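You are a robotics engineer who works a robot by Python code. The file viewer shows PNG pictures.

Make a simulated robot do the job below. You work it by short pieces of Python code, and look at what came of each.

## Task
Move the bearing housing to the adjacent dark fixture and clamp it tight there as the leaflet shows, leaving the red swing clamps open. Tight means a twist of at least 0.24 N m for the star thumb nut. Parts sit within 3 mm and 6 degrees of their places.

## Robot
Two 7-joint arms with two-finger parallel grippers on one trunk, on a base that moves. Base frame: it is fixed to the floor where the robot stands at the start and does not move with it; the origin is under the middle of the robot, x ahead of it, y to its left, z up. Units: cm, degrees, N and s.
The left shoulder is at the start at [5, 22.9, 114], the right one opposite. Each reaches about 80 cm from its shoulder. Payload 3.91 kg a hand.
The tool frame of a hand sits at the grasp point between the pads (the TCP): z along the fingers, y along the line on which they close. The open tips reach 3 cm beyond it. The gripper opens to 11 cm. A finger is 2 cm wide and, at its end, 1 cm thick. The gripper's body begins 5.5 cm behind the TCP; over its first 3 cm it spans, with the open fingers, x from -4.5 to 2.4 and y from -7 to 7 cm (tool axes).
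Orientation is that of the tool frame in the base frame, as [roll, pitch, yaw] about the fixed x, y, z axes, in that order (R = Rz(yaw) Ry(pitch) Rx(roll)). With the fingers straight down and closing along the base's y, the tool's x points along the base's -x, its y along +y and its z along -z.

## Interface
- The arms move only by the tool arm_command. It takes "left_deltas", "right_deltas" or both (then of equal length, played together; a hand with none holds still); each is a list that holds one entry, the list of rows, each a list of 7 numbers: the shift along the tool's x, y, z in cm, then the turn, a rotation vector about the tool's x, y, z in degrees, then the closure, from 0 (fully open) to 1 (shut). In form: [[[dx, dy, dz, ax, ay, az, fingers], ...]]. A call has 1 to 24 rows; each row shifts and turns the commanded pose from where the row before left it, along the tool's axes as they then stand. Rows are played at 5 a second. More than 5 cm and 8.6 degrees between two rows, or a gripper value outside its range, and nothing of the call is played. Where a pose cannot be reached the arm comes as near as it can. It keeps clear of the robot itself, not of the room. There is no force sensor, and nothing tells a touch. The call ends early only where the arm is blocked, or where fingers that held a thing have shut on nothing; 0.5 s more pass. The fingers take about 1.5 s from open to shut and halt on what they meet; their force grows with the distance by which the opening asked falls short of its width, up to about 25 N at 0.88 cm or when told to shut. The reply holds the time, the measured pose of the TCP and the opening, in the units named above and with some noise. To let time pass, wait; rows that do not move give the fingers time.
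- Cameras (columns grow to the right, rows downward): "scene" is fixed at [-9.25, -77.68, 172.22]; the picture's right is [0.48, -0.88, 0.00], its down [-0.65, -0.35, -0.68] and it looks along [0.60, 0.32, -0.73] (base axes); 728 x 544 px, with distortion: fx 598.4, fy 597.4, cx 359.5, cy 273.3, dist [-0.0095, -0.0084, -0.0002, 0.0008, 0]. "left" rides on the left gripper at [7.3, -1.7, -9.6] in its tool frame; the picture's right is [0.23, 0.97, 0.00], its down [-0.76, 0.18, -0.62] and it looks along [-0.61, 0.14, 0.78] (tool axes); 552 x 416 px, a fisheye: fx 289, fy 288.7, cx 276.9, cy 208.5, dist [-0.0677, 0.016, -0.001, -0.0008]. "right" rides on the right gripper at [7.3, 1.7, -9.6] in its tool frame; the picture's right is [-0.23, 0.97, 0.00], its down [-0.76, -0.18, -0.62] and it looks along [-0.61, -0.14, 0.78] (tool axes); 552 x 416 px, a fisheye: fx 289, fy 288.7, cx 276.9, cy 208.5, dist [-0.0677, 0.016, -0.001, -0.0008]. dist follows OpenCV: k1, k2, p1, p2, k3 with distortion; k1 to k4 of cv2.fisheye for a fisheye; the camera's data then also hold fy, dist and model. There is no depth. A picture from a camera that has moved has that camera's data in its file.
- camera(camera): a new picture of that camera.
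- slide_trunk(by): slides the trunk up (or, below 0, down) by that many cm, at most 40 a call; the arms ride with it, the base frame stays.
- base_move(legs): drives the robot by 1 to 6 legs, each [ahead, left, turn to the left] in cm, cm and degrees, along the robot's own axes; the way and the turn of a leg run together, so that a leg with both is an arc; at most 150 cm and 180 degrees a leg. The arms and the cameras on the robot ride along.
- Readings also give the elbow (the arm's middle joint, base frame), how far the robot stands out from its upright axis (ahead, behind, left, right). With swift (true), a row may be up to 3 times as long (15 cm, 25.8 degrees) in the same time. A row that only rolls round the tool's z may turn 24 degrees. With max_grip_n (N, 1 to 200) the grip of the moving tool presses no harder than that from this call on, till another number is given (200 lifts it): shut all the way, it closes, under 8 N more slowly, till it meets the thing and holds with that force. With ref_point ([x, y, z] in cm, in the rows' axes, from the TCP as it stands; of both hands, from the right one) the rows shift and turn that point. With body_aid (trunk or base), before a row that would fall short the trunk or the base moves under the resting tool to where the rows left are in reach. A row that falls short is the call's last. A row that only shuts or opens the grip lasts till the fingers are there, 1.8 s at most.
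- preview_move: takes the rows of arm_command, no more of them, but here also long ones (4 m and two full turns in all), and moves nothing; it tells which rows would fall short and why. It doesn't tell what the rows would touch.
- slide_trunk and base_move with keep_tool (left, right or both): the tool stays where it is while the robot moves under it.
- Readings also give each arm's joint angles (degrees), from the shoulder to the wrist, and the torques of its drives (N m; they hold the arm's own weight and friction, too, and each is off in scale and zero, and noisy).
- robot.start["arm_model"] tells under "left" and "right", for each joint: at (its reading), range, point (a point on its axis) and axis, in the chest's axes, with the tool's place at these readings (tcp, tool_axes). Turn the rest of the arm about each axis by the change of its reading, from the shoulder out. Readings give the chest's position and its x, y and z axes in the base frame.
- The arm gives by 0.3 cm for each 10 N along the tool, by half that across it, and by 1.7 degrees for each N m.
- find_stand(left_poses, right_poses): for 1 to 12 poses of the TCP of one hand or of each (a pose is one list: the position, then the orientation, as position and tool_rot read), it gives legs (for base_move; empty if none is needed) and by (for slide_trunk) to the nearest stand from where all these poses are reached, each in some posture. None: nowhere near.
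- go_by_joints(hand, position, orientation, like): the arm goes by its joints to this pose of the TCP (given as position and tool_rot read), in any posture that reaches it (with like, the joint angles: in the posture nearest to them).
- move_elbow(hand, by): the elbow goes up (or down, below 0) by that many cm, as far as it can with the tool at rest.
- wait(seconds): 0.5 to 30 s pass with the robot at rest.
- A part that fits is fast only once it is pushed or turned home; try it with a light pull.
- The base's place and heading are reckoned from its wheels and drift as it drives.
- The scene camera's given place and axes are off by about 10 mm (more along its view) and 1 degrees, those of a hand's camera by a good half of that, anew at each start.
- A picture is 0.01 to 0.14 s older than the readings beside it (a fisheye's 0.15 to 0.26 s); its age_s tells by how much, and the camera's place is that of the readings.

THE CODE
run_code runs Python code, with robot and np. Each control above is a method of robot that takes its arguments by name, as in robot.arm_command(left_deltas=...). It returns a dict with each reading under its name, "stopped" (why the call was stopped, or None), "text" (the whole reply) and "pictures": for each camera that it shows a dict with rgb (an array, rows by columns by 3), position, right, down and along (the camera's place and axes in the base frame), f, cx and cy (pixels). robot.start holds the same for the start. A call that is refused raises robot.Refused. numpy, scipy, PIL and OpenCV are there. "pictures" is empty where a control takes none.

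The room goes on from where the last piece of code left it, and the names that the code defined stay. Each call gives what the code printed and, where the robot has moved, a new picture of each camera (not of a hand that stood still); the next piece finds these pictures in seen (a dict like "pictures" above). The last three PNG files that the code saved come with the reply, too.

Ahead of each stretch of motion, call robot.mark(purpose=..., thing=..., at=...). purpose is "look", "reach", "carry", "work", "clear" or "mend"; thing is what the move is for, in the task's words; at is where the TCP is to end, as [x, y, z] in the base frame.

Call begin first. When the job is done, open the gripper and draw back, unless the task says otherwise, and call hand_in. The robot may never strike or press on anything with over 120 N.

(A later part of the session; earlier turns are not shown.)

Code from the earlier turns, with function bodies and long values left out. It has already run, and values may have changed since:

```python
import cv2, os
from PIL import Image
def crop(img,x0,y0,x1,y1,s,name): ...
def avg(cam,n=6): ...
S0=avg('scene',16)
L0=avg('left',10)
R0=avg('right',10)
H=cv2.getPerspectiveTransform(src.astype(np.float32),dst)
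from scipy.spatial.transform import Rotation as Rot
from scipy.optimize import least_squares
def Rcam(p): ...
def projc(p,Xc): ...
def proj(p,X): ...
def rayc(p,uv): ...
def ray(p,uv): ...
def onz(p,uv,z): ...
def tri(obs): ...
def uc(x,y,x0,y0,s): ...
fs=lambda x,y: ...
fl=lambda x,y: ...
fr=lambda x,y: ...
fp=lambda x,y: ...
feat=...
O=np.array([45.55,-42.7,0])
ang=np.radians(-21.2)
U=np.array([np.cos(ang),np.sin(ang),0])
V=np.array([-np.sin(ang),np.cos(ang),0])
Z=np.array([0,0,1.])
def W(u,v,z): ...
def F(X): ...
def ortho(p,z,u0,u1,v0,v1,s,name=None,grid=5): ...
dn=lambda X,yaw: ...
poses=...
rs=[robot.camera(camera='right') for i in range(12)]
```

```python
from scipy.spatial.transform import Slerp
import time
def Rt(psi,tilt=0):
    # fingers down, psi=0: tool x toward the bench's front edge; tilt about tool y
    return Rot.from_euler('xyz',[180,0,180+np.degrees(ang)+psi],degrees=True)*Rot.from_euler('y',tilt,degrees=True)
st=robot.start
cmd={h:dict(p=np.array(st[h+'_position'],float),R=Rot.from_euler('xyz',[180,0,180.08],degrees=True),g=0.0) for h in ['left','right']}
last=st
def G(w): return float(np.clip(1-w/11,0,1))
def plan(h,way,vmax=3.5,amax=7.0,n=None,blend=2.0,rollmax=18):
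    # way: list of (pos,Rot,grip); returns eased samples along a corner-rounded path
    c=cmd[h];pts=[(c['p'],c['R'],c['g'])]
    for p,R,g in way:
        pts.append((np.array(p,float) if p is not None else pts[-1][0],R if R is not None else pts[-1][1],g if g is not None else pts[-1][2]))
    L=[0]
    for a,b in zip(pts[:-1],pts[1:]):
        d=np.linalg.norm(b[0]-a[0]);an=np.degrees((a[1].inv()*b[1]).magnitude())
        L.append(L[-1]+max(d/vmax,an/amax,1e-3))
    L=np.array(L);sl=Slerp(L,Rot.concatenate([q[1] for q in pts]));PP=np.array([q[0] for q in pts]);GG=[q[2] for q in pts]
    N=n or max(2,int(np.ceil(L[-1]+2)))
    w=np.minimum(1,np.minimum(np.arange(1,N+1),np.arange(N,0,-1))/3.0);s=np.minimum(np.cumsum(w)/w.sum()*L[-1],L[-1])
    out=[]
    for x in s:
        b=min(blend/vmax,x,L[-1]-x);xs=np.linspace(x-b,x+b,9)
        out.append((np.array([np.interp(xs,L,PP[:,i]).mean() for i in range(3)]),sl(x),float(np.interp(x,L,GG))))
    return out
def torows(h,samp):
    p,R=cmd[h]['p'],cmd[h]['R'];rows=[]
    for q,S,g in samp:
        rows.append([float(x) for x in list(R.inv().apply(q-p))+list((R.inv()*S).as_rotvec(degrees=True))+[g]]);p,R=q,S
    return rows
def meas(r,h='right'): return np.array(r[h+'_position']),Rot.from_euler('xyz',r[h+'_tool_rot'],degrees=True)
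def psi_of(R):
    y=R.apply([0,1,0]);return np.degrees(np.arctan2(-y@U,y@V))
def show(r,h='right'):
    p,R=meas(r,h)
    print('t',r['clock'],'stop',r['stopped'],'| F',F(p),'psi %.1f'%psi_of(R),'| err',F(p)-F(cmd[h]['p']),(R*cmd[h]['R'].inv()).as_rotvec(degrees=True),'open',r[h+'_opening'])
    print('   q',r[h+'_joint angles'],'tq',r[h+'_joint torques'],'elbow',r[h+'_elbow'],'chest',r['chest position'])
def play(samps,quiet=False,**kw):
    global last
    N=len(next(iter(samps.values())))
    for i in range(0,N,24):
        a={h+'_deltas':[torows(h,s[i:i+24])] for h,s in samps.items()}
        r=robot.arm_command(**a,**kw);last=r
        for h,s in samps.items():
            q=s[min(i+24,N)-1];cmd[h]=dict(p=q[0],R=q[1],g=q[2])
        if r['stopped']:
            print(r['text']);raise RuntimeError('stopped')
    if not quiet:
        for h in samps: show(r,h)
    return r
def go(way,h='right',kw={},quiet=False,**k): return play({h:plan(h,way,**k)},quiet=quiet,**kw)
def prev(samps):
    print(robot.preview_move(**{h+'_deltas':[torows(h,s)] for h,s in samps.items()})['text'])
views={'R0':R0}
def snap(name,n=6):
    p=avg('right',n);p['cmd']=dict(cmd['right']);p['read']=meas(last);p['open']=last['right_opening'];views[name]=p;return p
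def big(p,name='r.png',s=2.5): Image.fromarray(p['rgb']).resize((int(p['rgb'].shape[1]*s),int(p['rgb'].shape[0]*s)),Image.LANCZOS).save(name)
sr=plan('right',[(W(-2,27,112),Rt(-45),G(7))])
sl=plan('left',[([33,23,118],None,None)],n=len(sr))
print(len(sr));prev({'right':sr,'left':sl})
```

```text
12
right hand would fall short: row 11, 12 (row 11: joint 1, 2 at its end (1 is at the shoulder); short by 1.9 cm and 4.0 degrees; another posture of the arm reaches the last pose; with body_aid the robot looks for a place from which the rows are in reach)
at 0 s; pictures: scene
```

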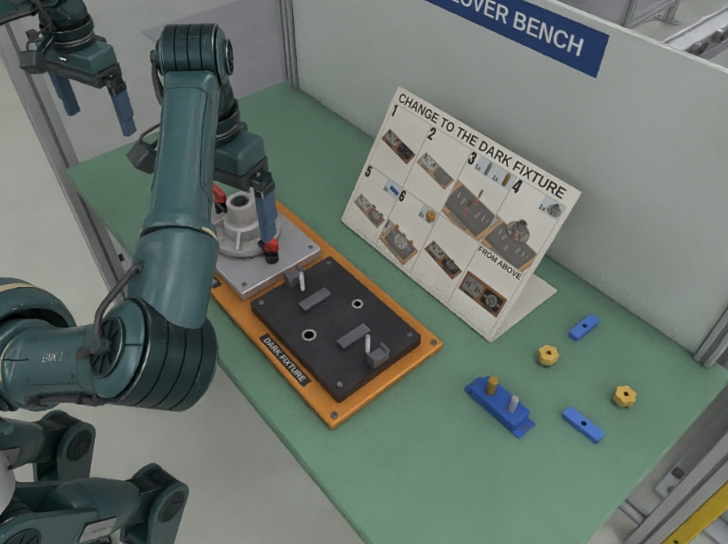

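```python
AM=robot.start['arm_model']
def fk(h,q):
    m=AM[h];R=np.eye(3);t=np.zeros(3);pts=[]
    for i in range(7):
        a=np.array(m['axis'][i]);p=np.array(m['point'][i]);pts.append(R@p+t)
        Ri=cv2.Rodrigues(a/np.linalg.norm(a)*np.radians(q[i]-m['at'][i]))[0]
        t=R@(p-Ri@p)+t;R=R@Ri
    return R@np.array(m['tcp'])+t,R@np.array(m['tool_axes']).T,pts
def iks(h,p,R,base=(0,0,0),cz=114,n=40,seed=0):
    Rb=Rot.from_euler('z',base[2],degrees=True);pc=Rb.inv().apply(np.array(p)-[base[0],base[1],cz]);Rc=(Rb.inv()*R).as_matrix()
    rg=np.array(AM[h]['range']);rng=np.random.default_rng(seed);out=[]
    def f(q):
        a,b,_=fk(h,q);return np.r_[a-pc,20*(b-Rc).ravel()]
    for i in range(n):
        s=least_squares(f,rng.uniform(rg[:,0],rg[:,1]),bounds=(rg[:,0],rg[:,1]),max_nfev=60)
        if s.cost<1e-3: out.append((np.min(np.minimum(s.x-rg[:,0],rg[:,1]-s.x)),s.x,fk(h,s.x)[2][3]))
    return sorted(out,key=lambda x:-x[0])
for nm,p,R,b in [('via',W(-2,27,112),Rt(-45),(0,0,0)),('clampL',W(0,36.7,97),Rt(-90),(0,0,0)),('clampR',W(0,18.7,97),Rt(-90),(0,0,0)),('studR',W(0,-9,97),Rt(-90),(1,-40,30)),('strap2',W(35.6,-28,89),Rt(0),(1,-40,30))]:
    print(nm)
    o=iks('right',p,R,b)
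    for m,q,e in o[::max(1,len(o)//7)]: print('  %.0f'%m,np.round(q),np.round(e))
```

```text
via
  25 [ 127.   24. -122.   72.  -54.   88.  -76.] [ 29. -34.  17.]
  22 [ 121.   27. -111.   72.  -62.   93.  -73.] [ 30. -35.  14.]
  14 [ 113.   28.  -96.   72.  107. -101.  110.] [ 31. -36.  11.]
  9 [ 107.   29.  -87.   72.  101. -106.  112.] [ 32. -36.   9.]
  7 [104.  28. -81.  72. -82. 108. -68.] [ 32. -36.   7.]
  6 [ 104.   28.  -80.   72.   97. -109.  112.] [ 32. -36.   7.]
  1 [  98.   27.  -71.   72.   90. -114.  113.] [ 33. -35.   5.]
  0 [ 97.  27. -69.  72. -91. 115. -67.] [ 33. -35.   4.]
clampL
  25 [ 107.    8. -122.   56.  -59.   77.  -30.] [ 35. -26.   8.]
  24 [ 92.  12. -91.  56. -88.  91. -25.] [ 36. -28.   1.]
  21 [ 90.  12. -85.  56. -93.  94. -25.] [ 36. -28.   0.]
  19 [ 101.   11. -109.   56.  108.  -83.  153.] [ 35. -27.   5.]
  15 [  83.   11.  -72.   56.   75. -100.  154.] [ 36. -27.  -3.]
  9 [  78.    9.  -59.   56. -117.  106.  -29.] [ 35. -26.  -5.]
  4 [  74.    6.  -49.   56. -128.  111.  -32.] [ 35. -24.  -7.]
clampR
  31 [ 103.   44. -106.   86.  -80.   84.  -29.] [ 28. -43.   5.]
  22 [ 111.   41. -119.   86.  107.  -77.  150.] [ 28. -42.   8.]
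  17 [ 83.  44. -76.  86.  85. -98. 152.] [ 28. -43.  -2.]
  10 [  76.   42.  -65.   86. -102.  105.  -29.] [ 29. -42.  -5.]
  2 [-59. 145.  44.  86. -61.  68. -35.] [ 28. -40.  12.]
  1 [  66.   37.  -48.   86. -113.  114.  -32.] [ 29. -40.  -9.]
  0 [-66. 140.  57.  86. 110. -75. 149.] [ 28. -42.   9.]
  0 [-66. 140.  57.  86. 110. -75. 149.] [ 28. -42.   9.]
studR
  8 [  45.   78.  -37.  136.   90. -102. -164.] [ 12. -53.  -4.]
  8 [ 136.   80. -134.  136.  -84.   86.   15.] [ 11. -53.   4.]
  8 [-31. 104.  32. 136. -82.  81.  14.] [ 11. -53.   6.]
  8 [ 47.  78. -39. 136. -89. 101.  16.] [ 12. -53.  -4.]
  8 [-15. 121.   8. 136. -74.  63.  10.] [ 11. -49.  15.]
  6 [ 32.  72. -22. 136. -92. 109.  16.] [ 12. -52.  -8.]
  5 [  31.   71.  -21.  136.   88. -110. -164.] [ 12. -52.  -8.]
  0 [-14. 147.  -4. 136. -55.  39.  -5.] [ 13. -40.  25.]
strap2
  33 [ 86.  32. 100.  47. -94. -82. -28.] [ 30. -41.  -2.]
  23 [ 44.  72. -30.  47.  70. -92.  18.] [ 14. -52.  -6.]
  19 [ 70.  33.  75.  47. -60. -96. -24.] [ 29. -41.  -8.]
  17 [ 38.  66.  -8.  47.  54. -98.  15.] [ 15. -51.  -9.]
  9 [  40.   70.  -21.   47. -116.   94. -163.] [ 14. -52.  -7.]
  3 [-63. 109.  26.  47. 124. -70.  16.] [ 15. -52.   3.]
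  1 [ 114.   73. -146.   47.  119.  -72.   17.] [ 15. -52.   3.]
  0 [ -66.  133.  -33.   47. -164.  -61.  -10.] [ 24. -46.   7.]
  0 [ -66.  133.  -33.   47. -164.  -61.  -10.] [ 24. -46.   7.]
at 0 s; pictures: none, as the robot has not moved
```

```python
q0=np.array(AM['right']['at']);q1=np.array([115,28,-100,72,-70,99,-71.])
for s in np.linspace(0,1,6):
    a,b,_=fk('right',q0+(q1-q0)*s);print(F(a+[0,0,114]),b[:,2])
robot.mark(purpose='clear',thing='room for the right arm at the swing clamps',at=[33,23,118])
go([([33,23,118],None,None)],h='left')
T=W(-2,27,112);robot.mark(purpose='reach',thing='left red swing clamp',at=list(W(0,36.7,97)))
last=robot.go_by_joints(hand='right',position=list(T),orientation=list(Rt(-45).as_euler('xyz',degrees=True)),like=list(q1))
cmd['right']=dict(p=T,R=Rt(-45),g=0.);show(last);print(last['text'])
big(snap('R1'))
```

```text
[-15.57   0.64 124.11] [ 0. -0. -1.]
[-11.97  -6.75 118.29] [ 0.09  0.34 -0.94]
[ -7.32  -3.68 110.5 ] [ 0.07  0.58 -0.81]
[ -3.67   7.73 106.81] [-0.08  0.63 -0.77]
[ -2.85  20.   107.67] [-0.16  0.42 -0.89]
[ -1.97  26.98 111.88] [ 0.   -0.01 -1.  ]
t 2.7 stop None | F [-35.51  56.62 118.04] psi 21.3 | err [-0.05 -0.09  0.04] [-0.1  -0.    0.02] open 11.0
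   q [129.3, 56.3, -89.7, 115.0, -54.8, 109.4, -115.0] tq [9.42, -2.78, 4.49, -4.41, 0.08, 0.08, -0.01] elbow [19.78, 47.48, 125.95] chest [-0.03, 0.02, 113.97]
t 7.1 stop None | F [ -2.06  26.96 111.98] psi -45.2 | err [-0.06 -0.04 -0.02] [ 0.01  0.22 -0.2 ] open 11.0
   q [114.0, 28.1, -98.0, 71.7, -70.9, 100.1, -69.9] tq [19.52, -0.12, 6.64, -2.02, -0.03, 0.12, -0.01] elbow [30.61, -35.91, 125.35] chest [-0.03, 0.03, 113.97]
clock: 7.1
left_position: [32.92, 22.91, 118.09]
left_tool_rot: [180.0, 0.0, -179.8]
left_opening: 11.0
left_joint angles: [129.3, 56.2, -89.6, 114.9, -54.8, 109.5, -114.9]
left_joint torques: [8.54, -2.32, 4.23, -3.77, -0.08, -0.1, -0.08]
left_elbow: [19.46, 47.37, 126.17]
right_position: [53.38, -16.82, 111.98]
right_tool_rot: [-179.8, -0.1, 113.6]
right_opening: 11.0
right_joint angles: [114.0, 28.1, -98.0, 71.7, -70.9, 100.1, -69.9]
right_joint torques: [19.52, -0.12, 6.64, -2.02, -0.03, 0.12, -0.01]
right_elbow: [30.61, -35.91, 125.35]
trunk travel left (down, up): [-36.0, 14.3]
robot x, y, heading: [0.27, 0.36, 0.2]
stands out: [60.3, 29.5, 53.6, 42.5]
chest position: [-0.03, 0.03, 113.97]
chest axes: [[1.0, 0.0, 0.0], [0.0, 1.0, -0.0001], [0.0, 0.0001, 1.0]]
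at 7 s; pictures: scene, right, left, r.png
```

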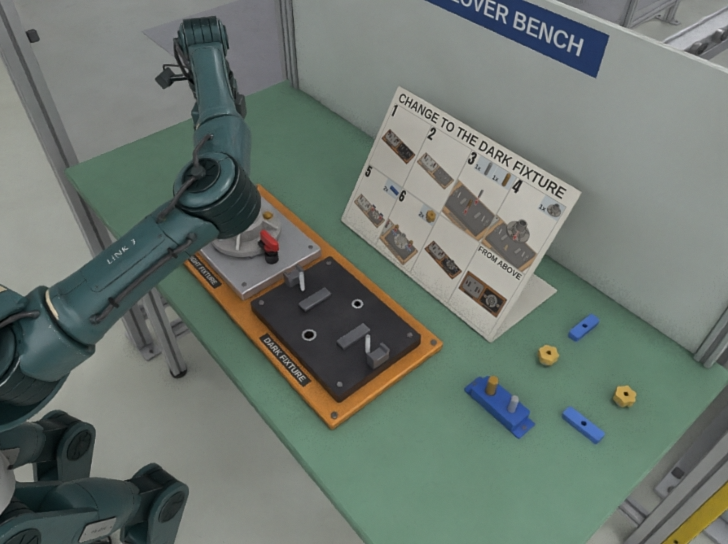

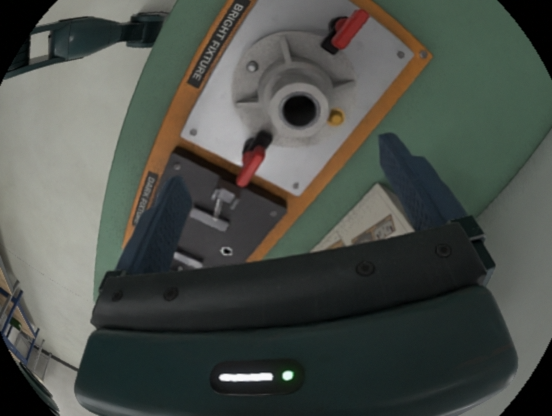

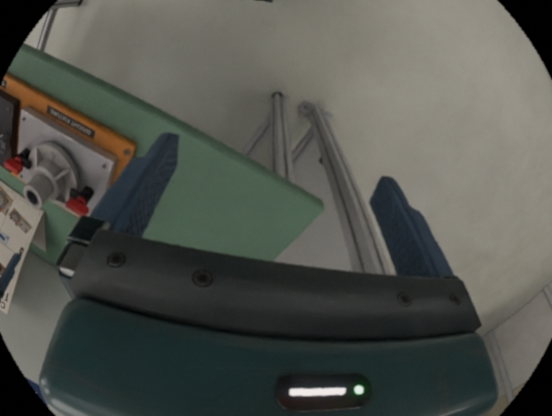

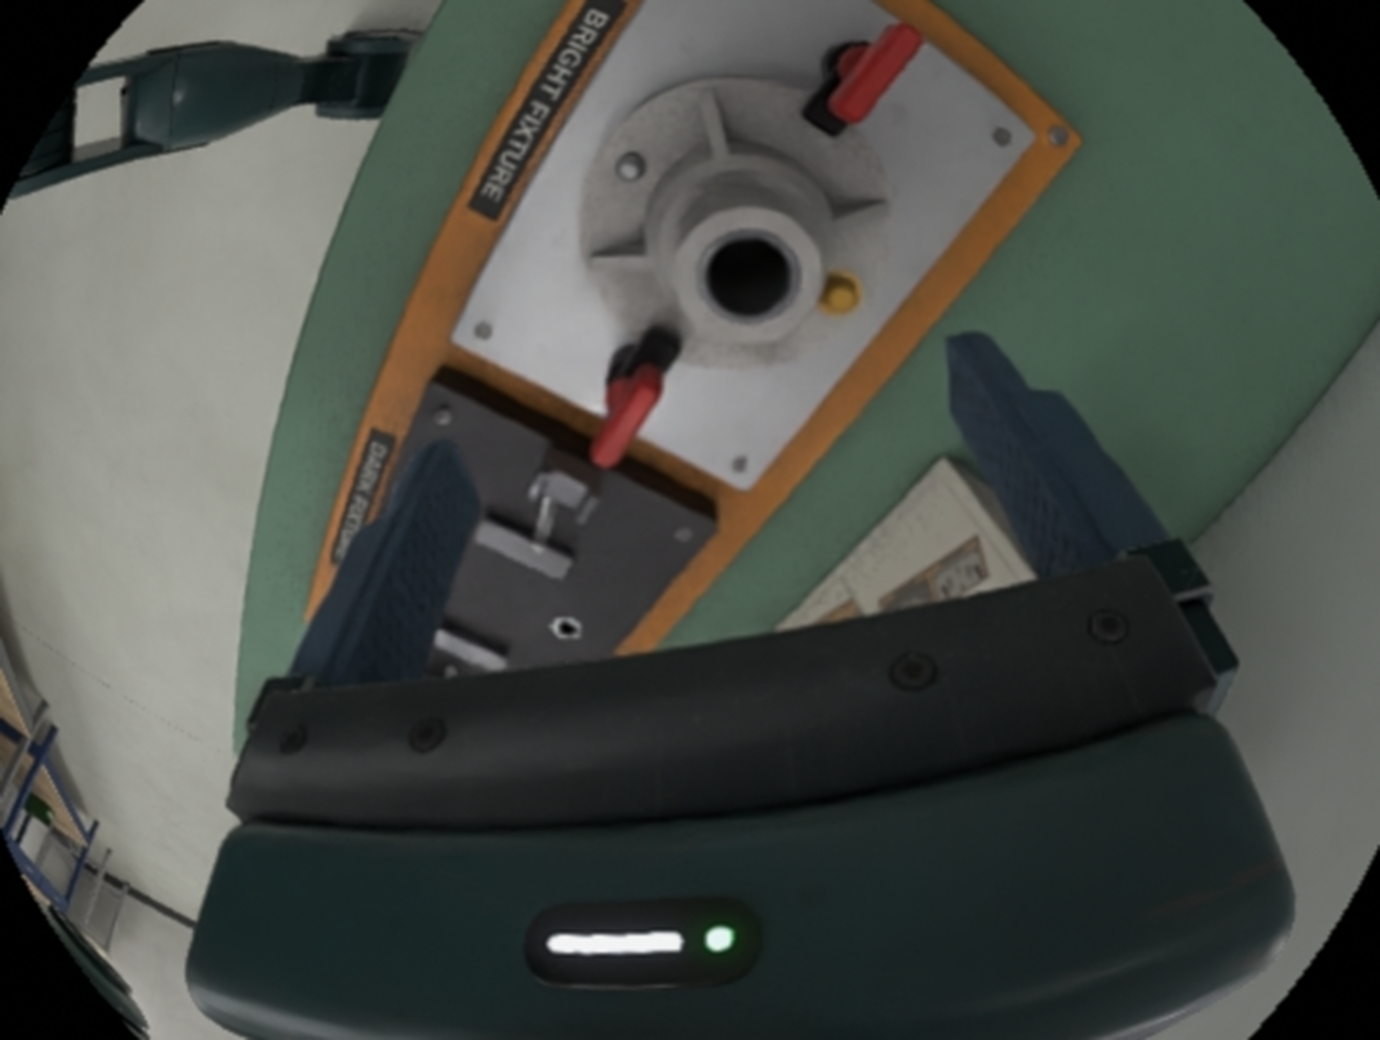

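```python
S1=avg('scene',8);L1=avg('left',6)
go([(W(0,36.7,104),Rt(-90),G(5))])
big(snap('R2'))
a=ortho(views['R1'],95.2,-8,8,13,43,40,grid=1);b=ortho(views['R2'],95.2,-8,8,13,43,40,grid=1)
Image.fromarray(np.vstack([a,b])).save('o.png')
```

```text
t 9.5 stop None | F [  0.07  36.77 103.96] psi -90.2 | err [ 0.07  0.07 -0.04] [ 0.13  0.06 -0.2 ] open 4.96
   q [105.0, 10.3, -102.5, 52.2, -72.2, 91.6, -28.1] tq [21.66, 1.2, 5.43, -1.59, -0.11, -0.08, -0.02] elbow [35.03, -26.4, 121.73] chest [-0.03, 0.02, 113.97]
at 10 s; pictures: scene, right, r.png, o.png
```

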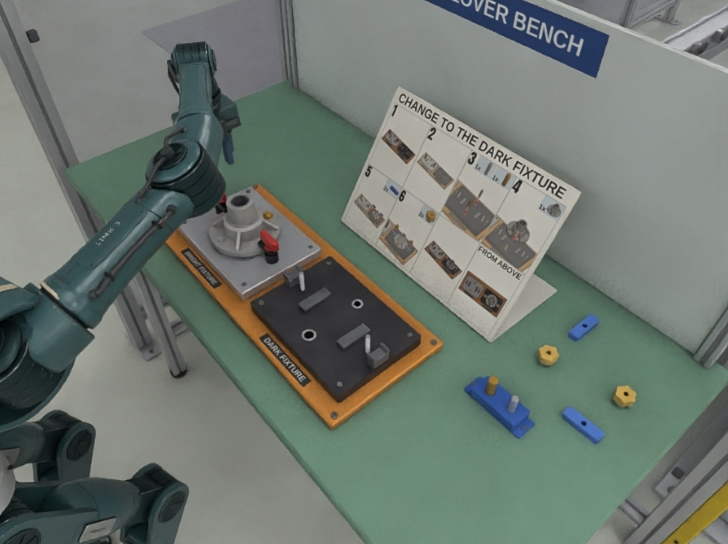

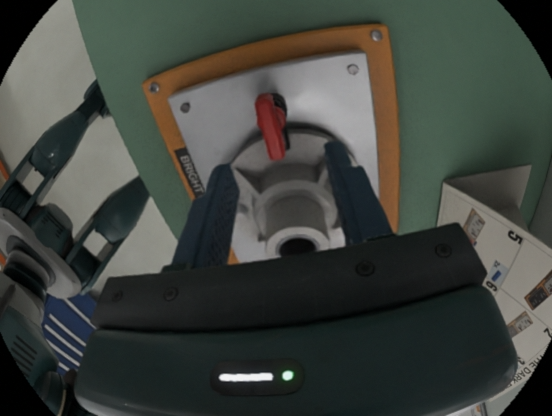

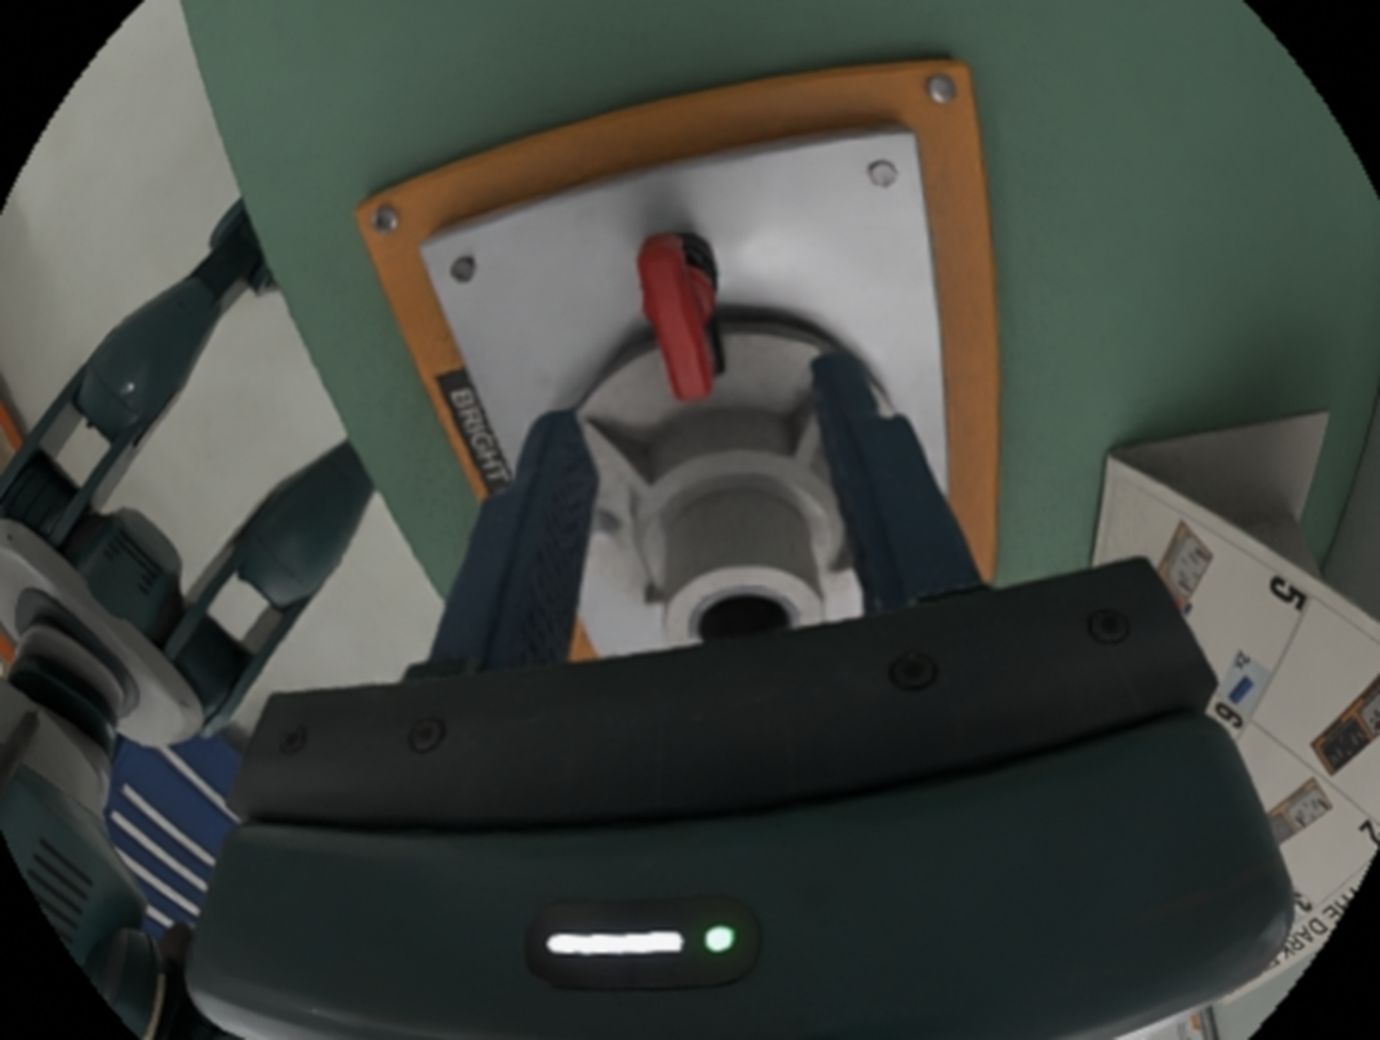

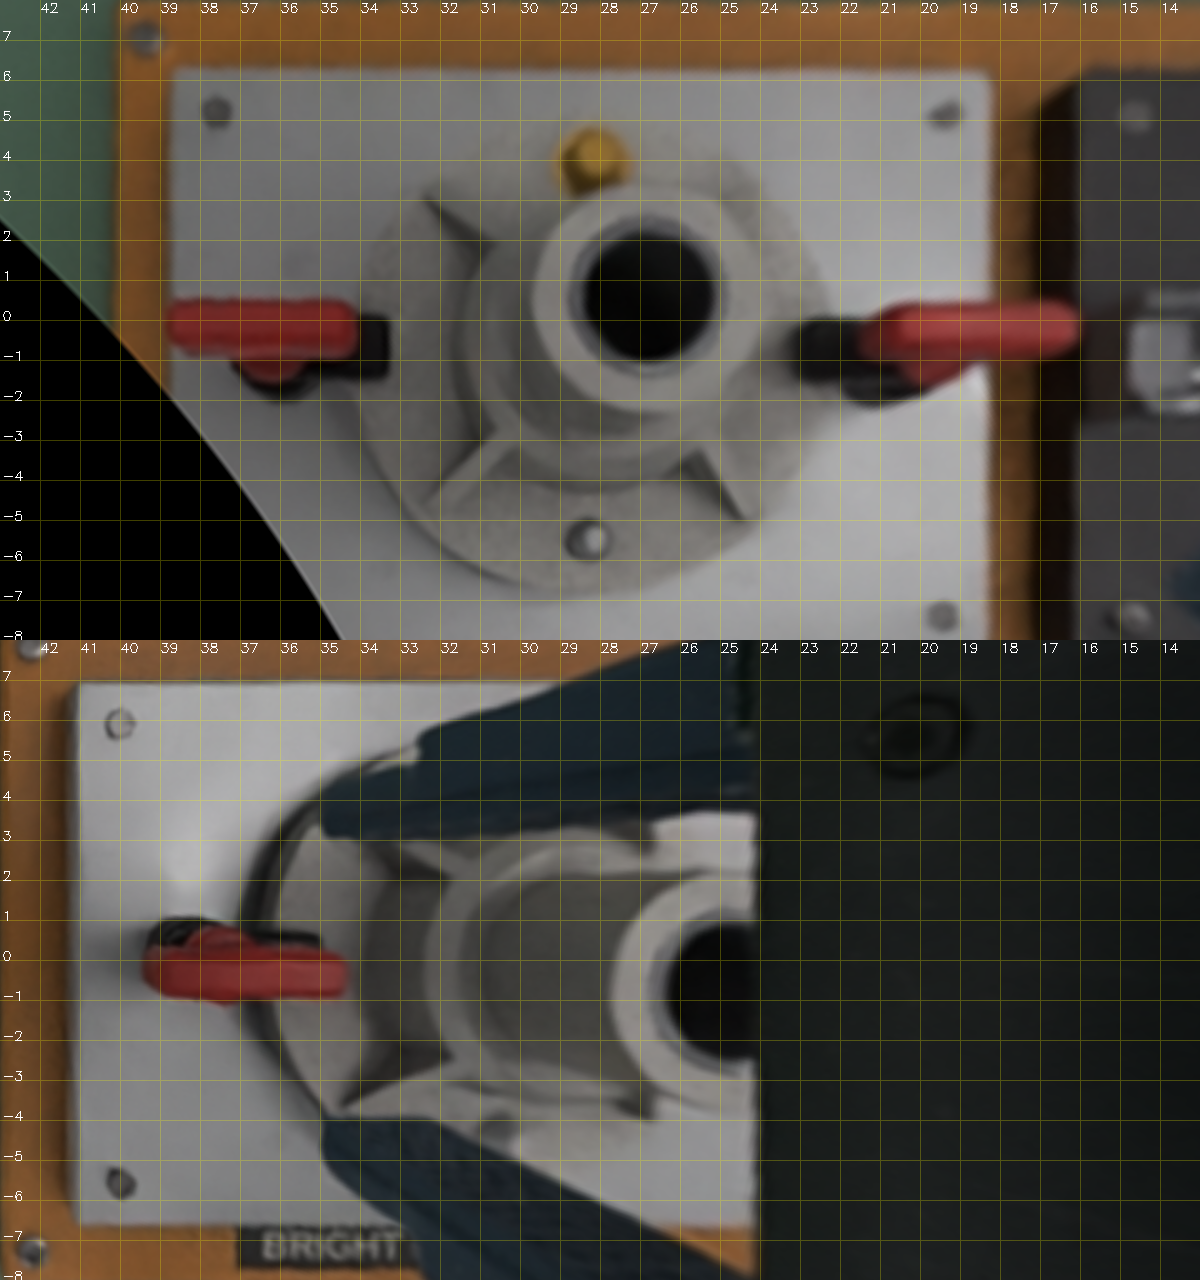

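```python
from scipy.ndimage import map_coordinates, gaussian_filter
from scipy.optimize import minimize
def samp(p,X):
    uv=proj(p,X)
    if 'fl' not in p: p['fl']=p['rgb'].astype(np.float32)
    return np.stack([map_coordinates(p['fl'][...,c],[uv[:,1],uv[:,0]],order=1,mode='nearest') for c in range(3)],1)
def circfit(p,X,r,search=0.5,fitr=True,arc=(0,360),d=None,sign=0):
    th=np.radians(np.linspace(arc[0],arc[1],48,endpoint=False));D=np.outer(np.cos(th),U)+np.outer(np.sin(th),V)
    d=d or np.linalg.norm(X-p['position'])/p['f']*0.9
    def sc(x):
        C=X+x[0]*U+x[1]*V;rr=x[2] if fitr else r
        s=samp(p,np.vstack([C+(rr+d)*D,C+(rr-d)*D]));g=s[:48]-s[48:]
        if sign: g=g.mean(1)*sign; return -np.mean(np.sign(g)*np.sqrt(np.abs(g)))
        return -np.sqrt(np.linalg.norm(g,axis=1)).mean()
    gs=np.arange(-search,search+1e-6,max(0.05,search/8))
    b=min(([a,c,r] for a in gs for c in gs),key=sc)
    s=minimize(sc,b,method='Nelder-Mead',options=dict(initial_simplex=np.array(b)+np.vstack([np.zeros(3),0.03*np.eye(3)]),xatol=1e-3))
    C=X+s.x[0]*U+s.x[1]*V
    return C,(s.x[2] if fitr else r),-s.fun
cal={'right':np.zeros(6),'left':np.zeros(6),'scene':np.zeros(6)};vcor={};basecor={0:np.zeros(3)}
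for k in views: views[k].update(cam='right',stand=0,name=k)
for k,p,c in [('S0',S0,'scene'),('L0',L0,'left'),('S2',avg('scene',10),'scene')]: p.update(cam=c,stand=0,name=k);views[k]=p
def cor(p,c=None,vc=None,bc=None):
    c=cal[p['cam']] if c is None else c
    vc=vcor.get(p['name'],np.zeros(6)) if vc is None else vc
    bc=basecor.get(p['stand'],np.zeros(3)) if bc is None else bc
    if 'R0' not in p: p['R0']=Rcam(p)
    R=p['R0'];pos=p['position']+R@c[:3]+vc[:3];R=cv2.Rodrigues(np.radians(vc[3:]))[0]@R@cv2.Rodrigues(np.radians(c[3:]))[0]
    Rb=cv2.Rodrigues(np.radians([0,0,bc[2]]))[0];pos=O+Rb@(pos-O)+[bc[0],bc[1],0];R=Rb@R
    q=dict(p);q.update(position=pos,right=R[:,0],down=R[:,1],along=R[:,2]);return q
cv=lambda n:cor(views[n])
PT={'holeN':W(-5.4,0,90.1),'holeF':W(5.4,0,90.1)}
for n,u,v,z in [('dNL',-7.6,11,90.25),('dFL',7.6,11,90.25),('dNR',-7.6,-11,90.25),('dFR',7.6,-11,90.25),('bNR',-7.6,16.7,90.25),('bFR',7.6,16.7,90.25),('bNL',-7.6,38.7,90.25),('bFL',7.6,38.7,90.25),('oNR',-11,-13.6,87.9),('oFR',11,-13.6,87.9),('oNL',-11,41.4,87.9),('oFL',11,41.4,87.9)]: PT[n]=W(u,v,z)
b25=lambda x,y:uc(x,y,0,0,2.5)
OBS={}
for k,v in feat.items():
    if k in PT:
        for p,uv in v: OBS[(p['name'],k)]=uv
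for k,xy in dict(bNR=(483,331),bFR=(739,464),bFL=(1002,136),oFL=(1058,136),dNL=(443,415),dFL=(683,533),holeF=(566,628)).items(): OBS[('R1',k)]=b25(*xy)
for k,xy in dict(bNL=(462,268),bFL=(881,173),oFL=(941,88),oNL=(385,218)).items(): OBS[('R2',k)]=b25(*xy)
OBS[('L0','bFL')]=fl(865,787);OBS[('L0','oFL')]=fl(892,831);OBS[('S0','oFR')]=fs(974,689)
def BA(verbose=True):
    pn=list(PT);vn=sorted({a for a,b in OBS if views[a]['cam']!='scene'});sn=sorted({views[a]['stand'] for a,b in OBS}-{0});cn=['right','left','scene']
    byv={}
    for (a,b),uv in OBS.items(): byv.setdefault(a,[]).append((pn.index(b),uv))
    x0=np.r_[np.concatenate([cal[c] for c in cn]),np.concatenate([PT[n] for n in pn]),np.zeros(6*len(vn)),np.zeros(3*len(sn))]
    P0=np.array([PT[n] for n in pn])
    def un(x):
        i=18+3*len(pn);j=i+6*len(vn)
        return dict(zip(cn,x[:18].reshape(3,6))),x[18:i].reshape(-1,3),dict(zip(vn,x[i:j].reshape(-1,6))),dict(zip(sn,x[j:].reshape(-1,3)))
    def f(x,rep=False):
        c,X,vc,bc=un(x);r=[]
        for a,l in byv.items():
            p=views[a];q=cor(p,c[p['cam']],vc.get(a,np.zeros(6)),bc.get(p['stand'],np.zeros(3)))
            e=proj(q,X[[i for i,_ in l]])-np.array([u for _,u in l]);r.append(e.ravel()/0.3)
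            if rep: print(a,'rms %.2f'%np.sqrt((e**2).mean()),'vc',vc.get(a),[(pn[l[i][0]],e[i]) for i in range(len(l)) if np.abs(e[i]).max()>0.8])
        r+= [c['right']/0.4,c['left']/0.4,c['scene']/0.9,(X-P0).ravel()/30]+[v/np.r_[[.045]*3,[.05]*3] for v in vc.values()]+[b/3 for b in bc.values()]
        return np.concatenate(r)
    s=least_squares(f,x0,loss='soft_l1',f_scale=2,max_nfev=15)
    c,X,vc,bc=un(s.x);cal.update(c);vcor.update(vc);basecor.update(bc);PT.update(zip(pn,X))
    sd=un(np.sqrt(np.diag(np.linalg.inv(s.jac.T@s.jac))))
    if verbose: f(s.x,True)
    for k in cn: print(k,cal[k],sd[0][k])
    print('base',bc,sd[3])
    for n,e in zip(pn,sd[1]): print(n,F(PT[n]),e)
BA()
def patches(keys,name='pt.png',half=1.3,s=45,cols=10):
    ims=[]
    for a,b in keys:
        q=cv(a);X=onz(q,OBS[(a,b)],PT[b][2]);u,v,z=F(X)
        im=cv2.resize(ortho(q,z,u-half,u+half,v-half,v+half,s,grid=0),(int(2*half*s),)*2);m=im.shape[0]//2
        im=np.clip(im*1.4,0,255).astype(np.uint8)
        cv2.drawMarker(im,(m,m),(255,0,0),0,8);cv2.putText(im,a+' '+b,(1,10),0,.38,(255,255,0));ims.append(im)
    while len(ims)%cols: ims.append(ims[0]*0)
    Image.fromarray(np.vstack([np.hstack(ims[i:i+cols]) for i in range(0,len(ims),cols)])).save(name)
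RAD={'holeN':1.2,'holeF':1.0}
def refine(a,b,search=0.2):
    q=cv(a);X=onz(q,OBS[(a,b)],PT[b][2]) if (a,b) in OBS else PT[b]
    C,r,s=circfit(q,X,RAD.get(b,0.58 if b[0]=='o' else 0.48),search,sign=-1 if b[0]=='h' else 0);OBS[(a,b)]=proj(q,C)[0];return r,s
for a,b in list(OBS):
    if a in('R1','R2') or b[0]=='h': print(a,b,np.round(refine(a,b),2),end='; ')
patches(list(OBS))
BA()
crop(views['R2']['rgb'],440,190,552,380,6,'r.png')
```

```text
S0 rms 0.08 vc None []
L0 rms 0.23 vc [ 0.    0.   -0.    0.    0.01  0.  ] []
R0 rms 0.21 vc [-0.   -0.01 -0.02 -0.01  0.01 -0.03] []
R1 rms 0.18 vc [ 0.01  0.01  0.    0.   -0.    0.03] []
R2 rms 0.07 vc [-0.   -0.01  0.02 -0.    0.    0.  ] []
right [ 0.24 -0.29 -0.57  0.08 -0.28 -0.43] [0.19 0.25 0.26 0.22 0.21 0.23]
left [ 0.13 -0.08  0.19  0.61  0.22  0.16] [0.21 0.29 0.28 0.31 0.24 0.24]
scene [-0.69  0.32 -0.33 -0.35  0.17 -0.57] [0.62 0.63 0.48 0.33 0.32 0.3 ]
base {} {}
holeN [-5.8  -0.24 89.3 ] [0.14 0.1  0.39]
holeF [ 5.   -0.21 89.38] [0.11 0.08 0.4 ]
dNL [-8.09 10.93 89.37] [0.12 0.09 0.38]
dFL [ 7.29 10.95 89.42] [0.09 0.07 0.39]
dNR [ -8.04 -11.37  89.66] [0.16 0.12 0.41]
dFR [  7.39 -11.37  89.6 ] [0.15 0.12 0.42]
bNR [-8.07 16.66 89.28] [0.12 0.1  0.38]
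bFR [ 7.29 16.7  89.31] [0.1  0.07 0.39]
bNL [-8.12 39.12 88.98] [0.15 0.16 0.38]
bFL [ 7.42 39.18 89.04] [0.11 0.13 0.43]
oNR [-11.38 -14.12  87.33] [0.17 0.14 0.42]
oFR [ 10.64 -14.16  87.44] [17.15  4.99 24.11]
oNL [-11.55  41.86  86.74] [0.17 0.18 0.39]
oFL [10.89 41.92 86.6 ] [0.13 0.14 0.48]
S0 holeN [1.25 8.52]; L0 holeN [1.32 7.05]; R0 holeN [1.26 7.41]; S0 holeF [1.06 8.34]; L0 holeF [1.13 6.24]; R0 holeF [1.08 6.46]; R1 bNR [0.47 7.8 ]; R1 bFR [0.42 7.33]; R1 bFL [0.48 7.04]; R1 oFL [0.58 5.09]; R1 dNL [0.44 6.  ]; R1 dFL [0.47 5.15]; R1 holeF [1.09 6.34]; R2 bNL [0.51 8.55]; R2 bFL [0.53 7.85]; R2 oFL [0.54 6.53]; R2 oNL [0.55 5.78]; S0 rms 0.08 vc None []
L0 rms 0.22 vc [ 0.    0.   -0.    0.    0.01 -0.  ] []
R0 rms 0.21 vc [-0.01 -0.01 -0.02 -0.01  0.01 -0.02] []
R1 rms 0.16 vc [ 0.01  0.02  0.    0.   -0.01  0.02] []
R2 rms 0.14 vc [-0.01 -0.01  0.01 -0.    0.01  0.  ] []
right [ 0.3  -0.31 -0.54 -0.01 -0.36 -0.37] [0.2  0.25 0.26 0.22 0.21 0.23]
left [ 0.01 -0.04  0.2   0.57  0.23  0.22] [0.21 0.28 0.28 0.31 0.24 0.24]
scene [-0.57  0.28 -0.3  -0.35  0.12 -0.46] [0.62 0.63 0.48 0.33 0.31 0.3 ]
base {} {}
holeN [-5.76 -0.22 89.39] [0.14 0.1  0.38]
holeF [ 5.03 -0.23 89.42] [0.11 0.08 0.4 ]
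dNL [-8.04 10.9  89.51] [0.12 0.09 0.38]
dFL [ 7.33 10.92 89.51] [0.09 0.07 0.39]
dNR [ -8.01 -11.34  89.67] [0.16 0.12 0.41]
dFR [  7.41 -11.37  89.63] [0.15 0.12 0.42]
bNR [-8.03 16.67 89.33] [0.12 0.1  0.38]
bFR [ 7.33 16.68 89.37] [0.1  0.07 0.39]
bNL [-8.02 39.06 89.06] [0.15 0.16 0.38]
bFL [ 7.49 39.12 89.07] [0.11 0.13 0.43]
oNR [-11.35 -14.09  87.35] [0.17 0.14 0.42]
oFR [ 10.66 -14.16  87.45] [17.13  5.01 24.11]
oNL [-11.43  41.84  86.75] [0.17 0.18 0.39]
oFL [10.89 41.81 86.83] [0.13 0.14 0.48]
at 10 s; pictures: pt.png, r.png
```

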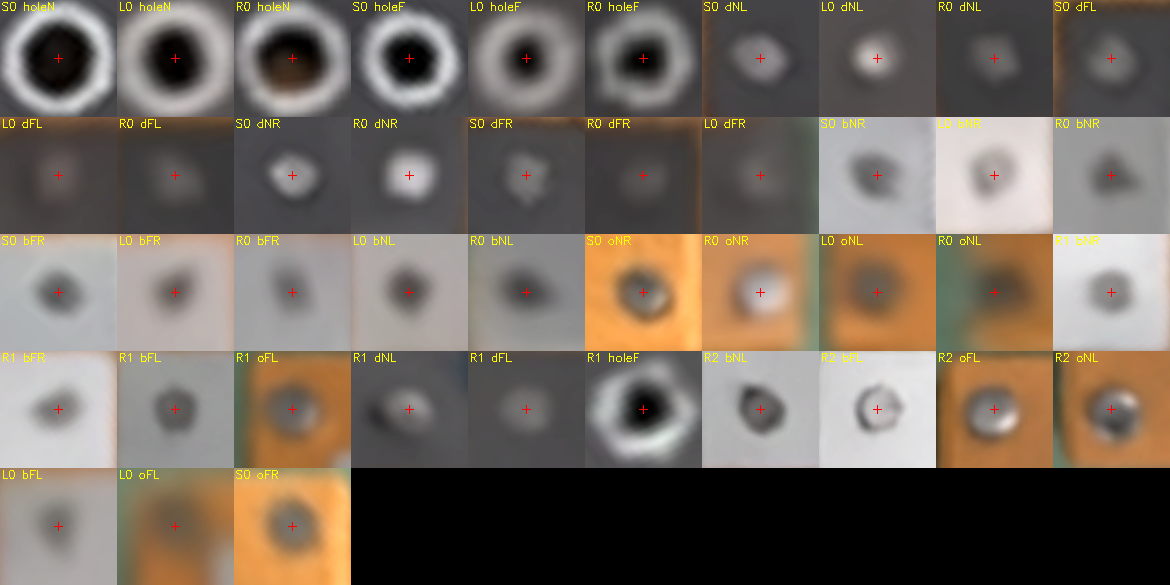

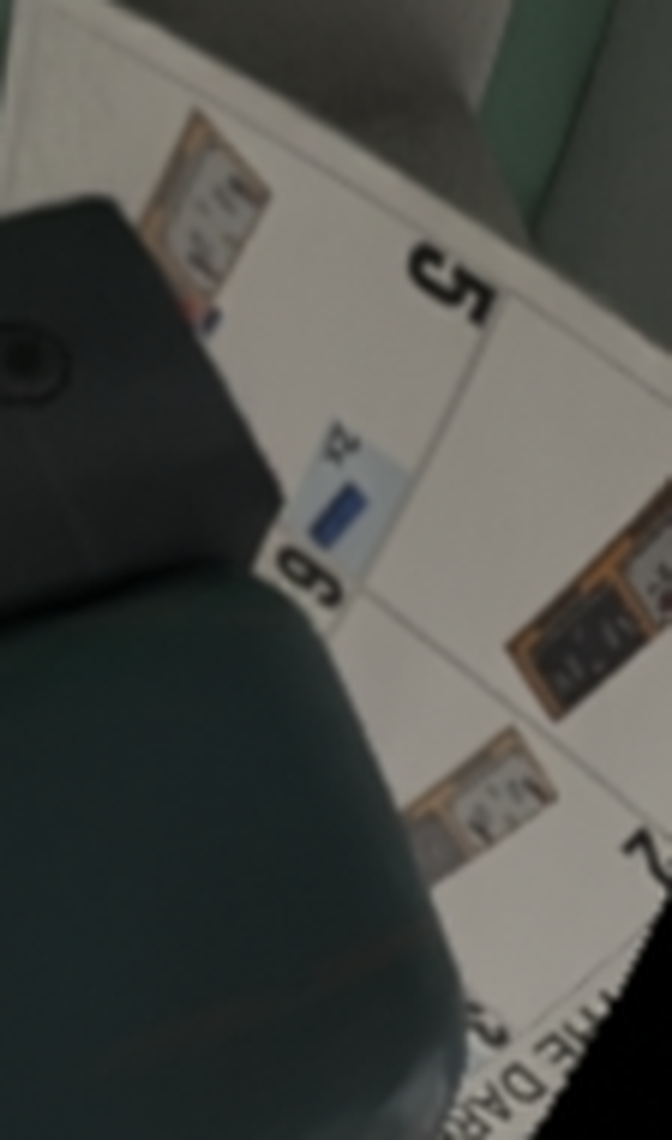

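```python
def zoom(p,x0,y0,w,h,s,gain=1.0,gam=1.0):
    im=cv2.resize(p['rgb'][y0:y0+h,x0:x0+w],None,fx=s,fy=s,interpolation=cv2.INTER_CUBIC)
    return np.clip(255*(im/255.)**gam*gain,0,255).astype(np.uint8)
a=np.hstack([zoom(views['R0'],145,165,60,60,10,1.8),zoom(views['R1'],365,120,60,60,10,1.8)])
b=np.hstack([zoom(views['R2'],195,150,60,60,10,1.8),zoom(views['R2'],310,130,60,60,10,1.8)])
Image.fromarray(np.vstack([a,b])).save('f.png')
ww=cv2.warpPerspective(S0['rgb'],np.diag([3,3,1.])@H,(4800,3300),flags=cv2.INTER_LANCZOS4)
Image.fromarray(np.vstack([np.hstack([ww[2350:2900,3550:4250],ww[2250:2800,2400:3100]]),np.hstack([ww[800:1350,1250:1950],ww[2400:2950,1100:1800]])])).save('leaf.png')
```

```text
at 10 s; pictures: f.png, leaf.png
```

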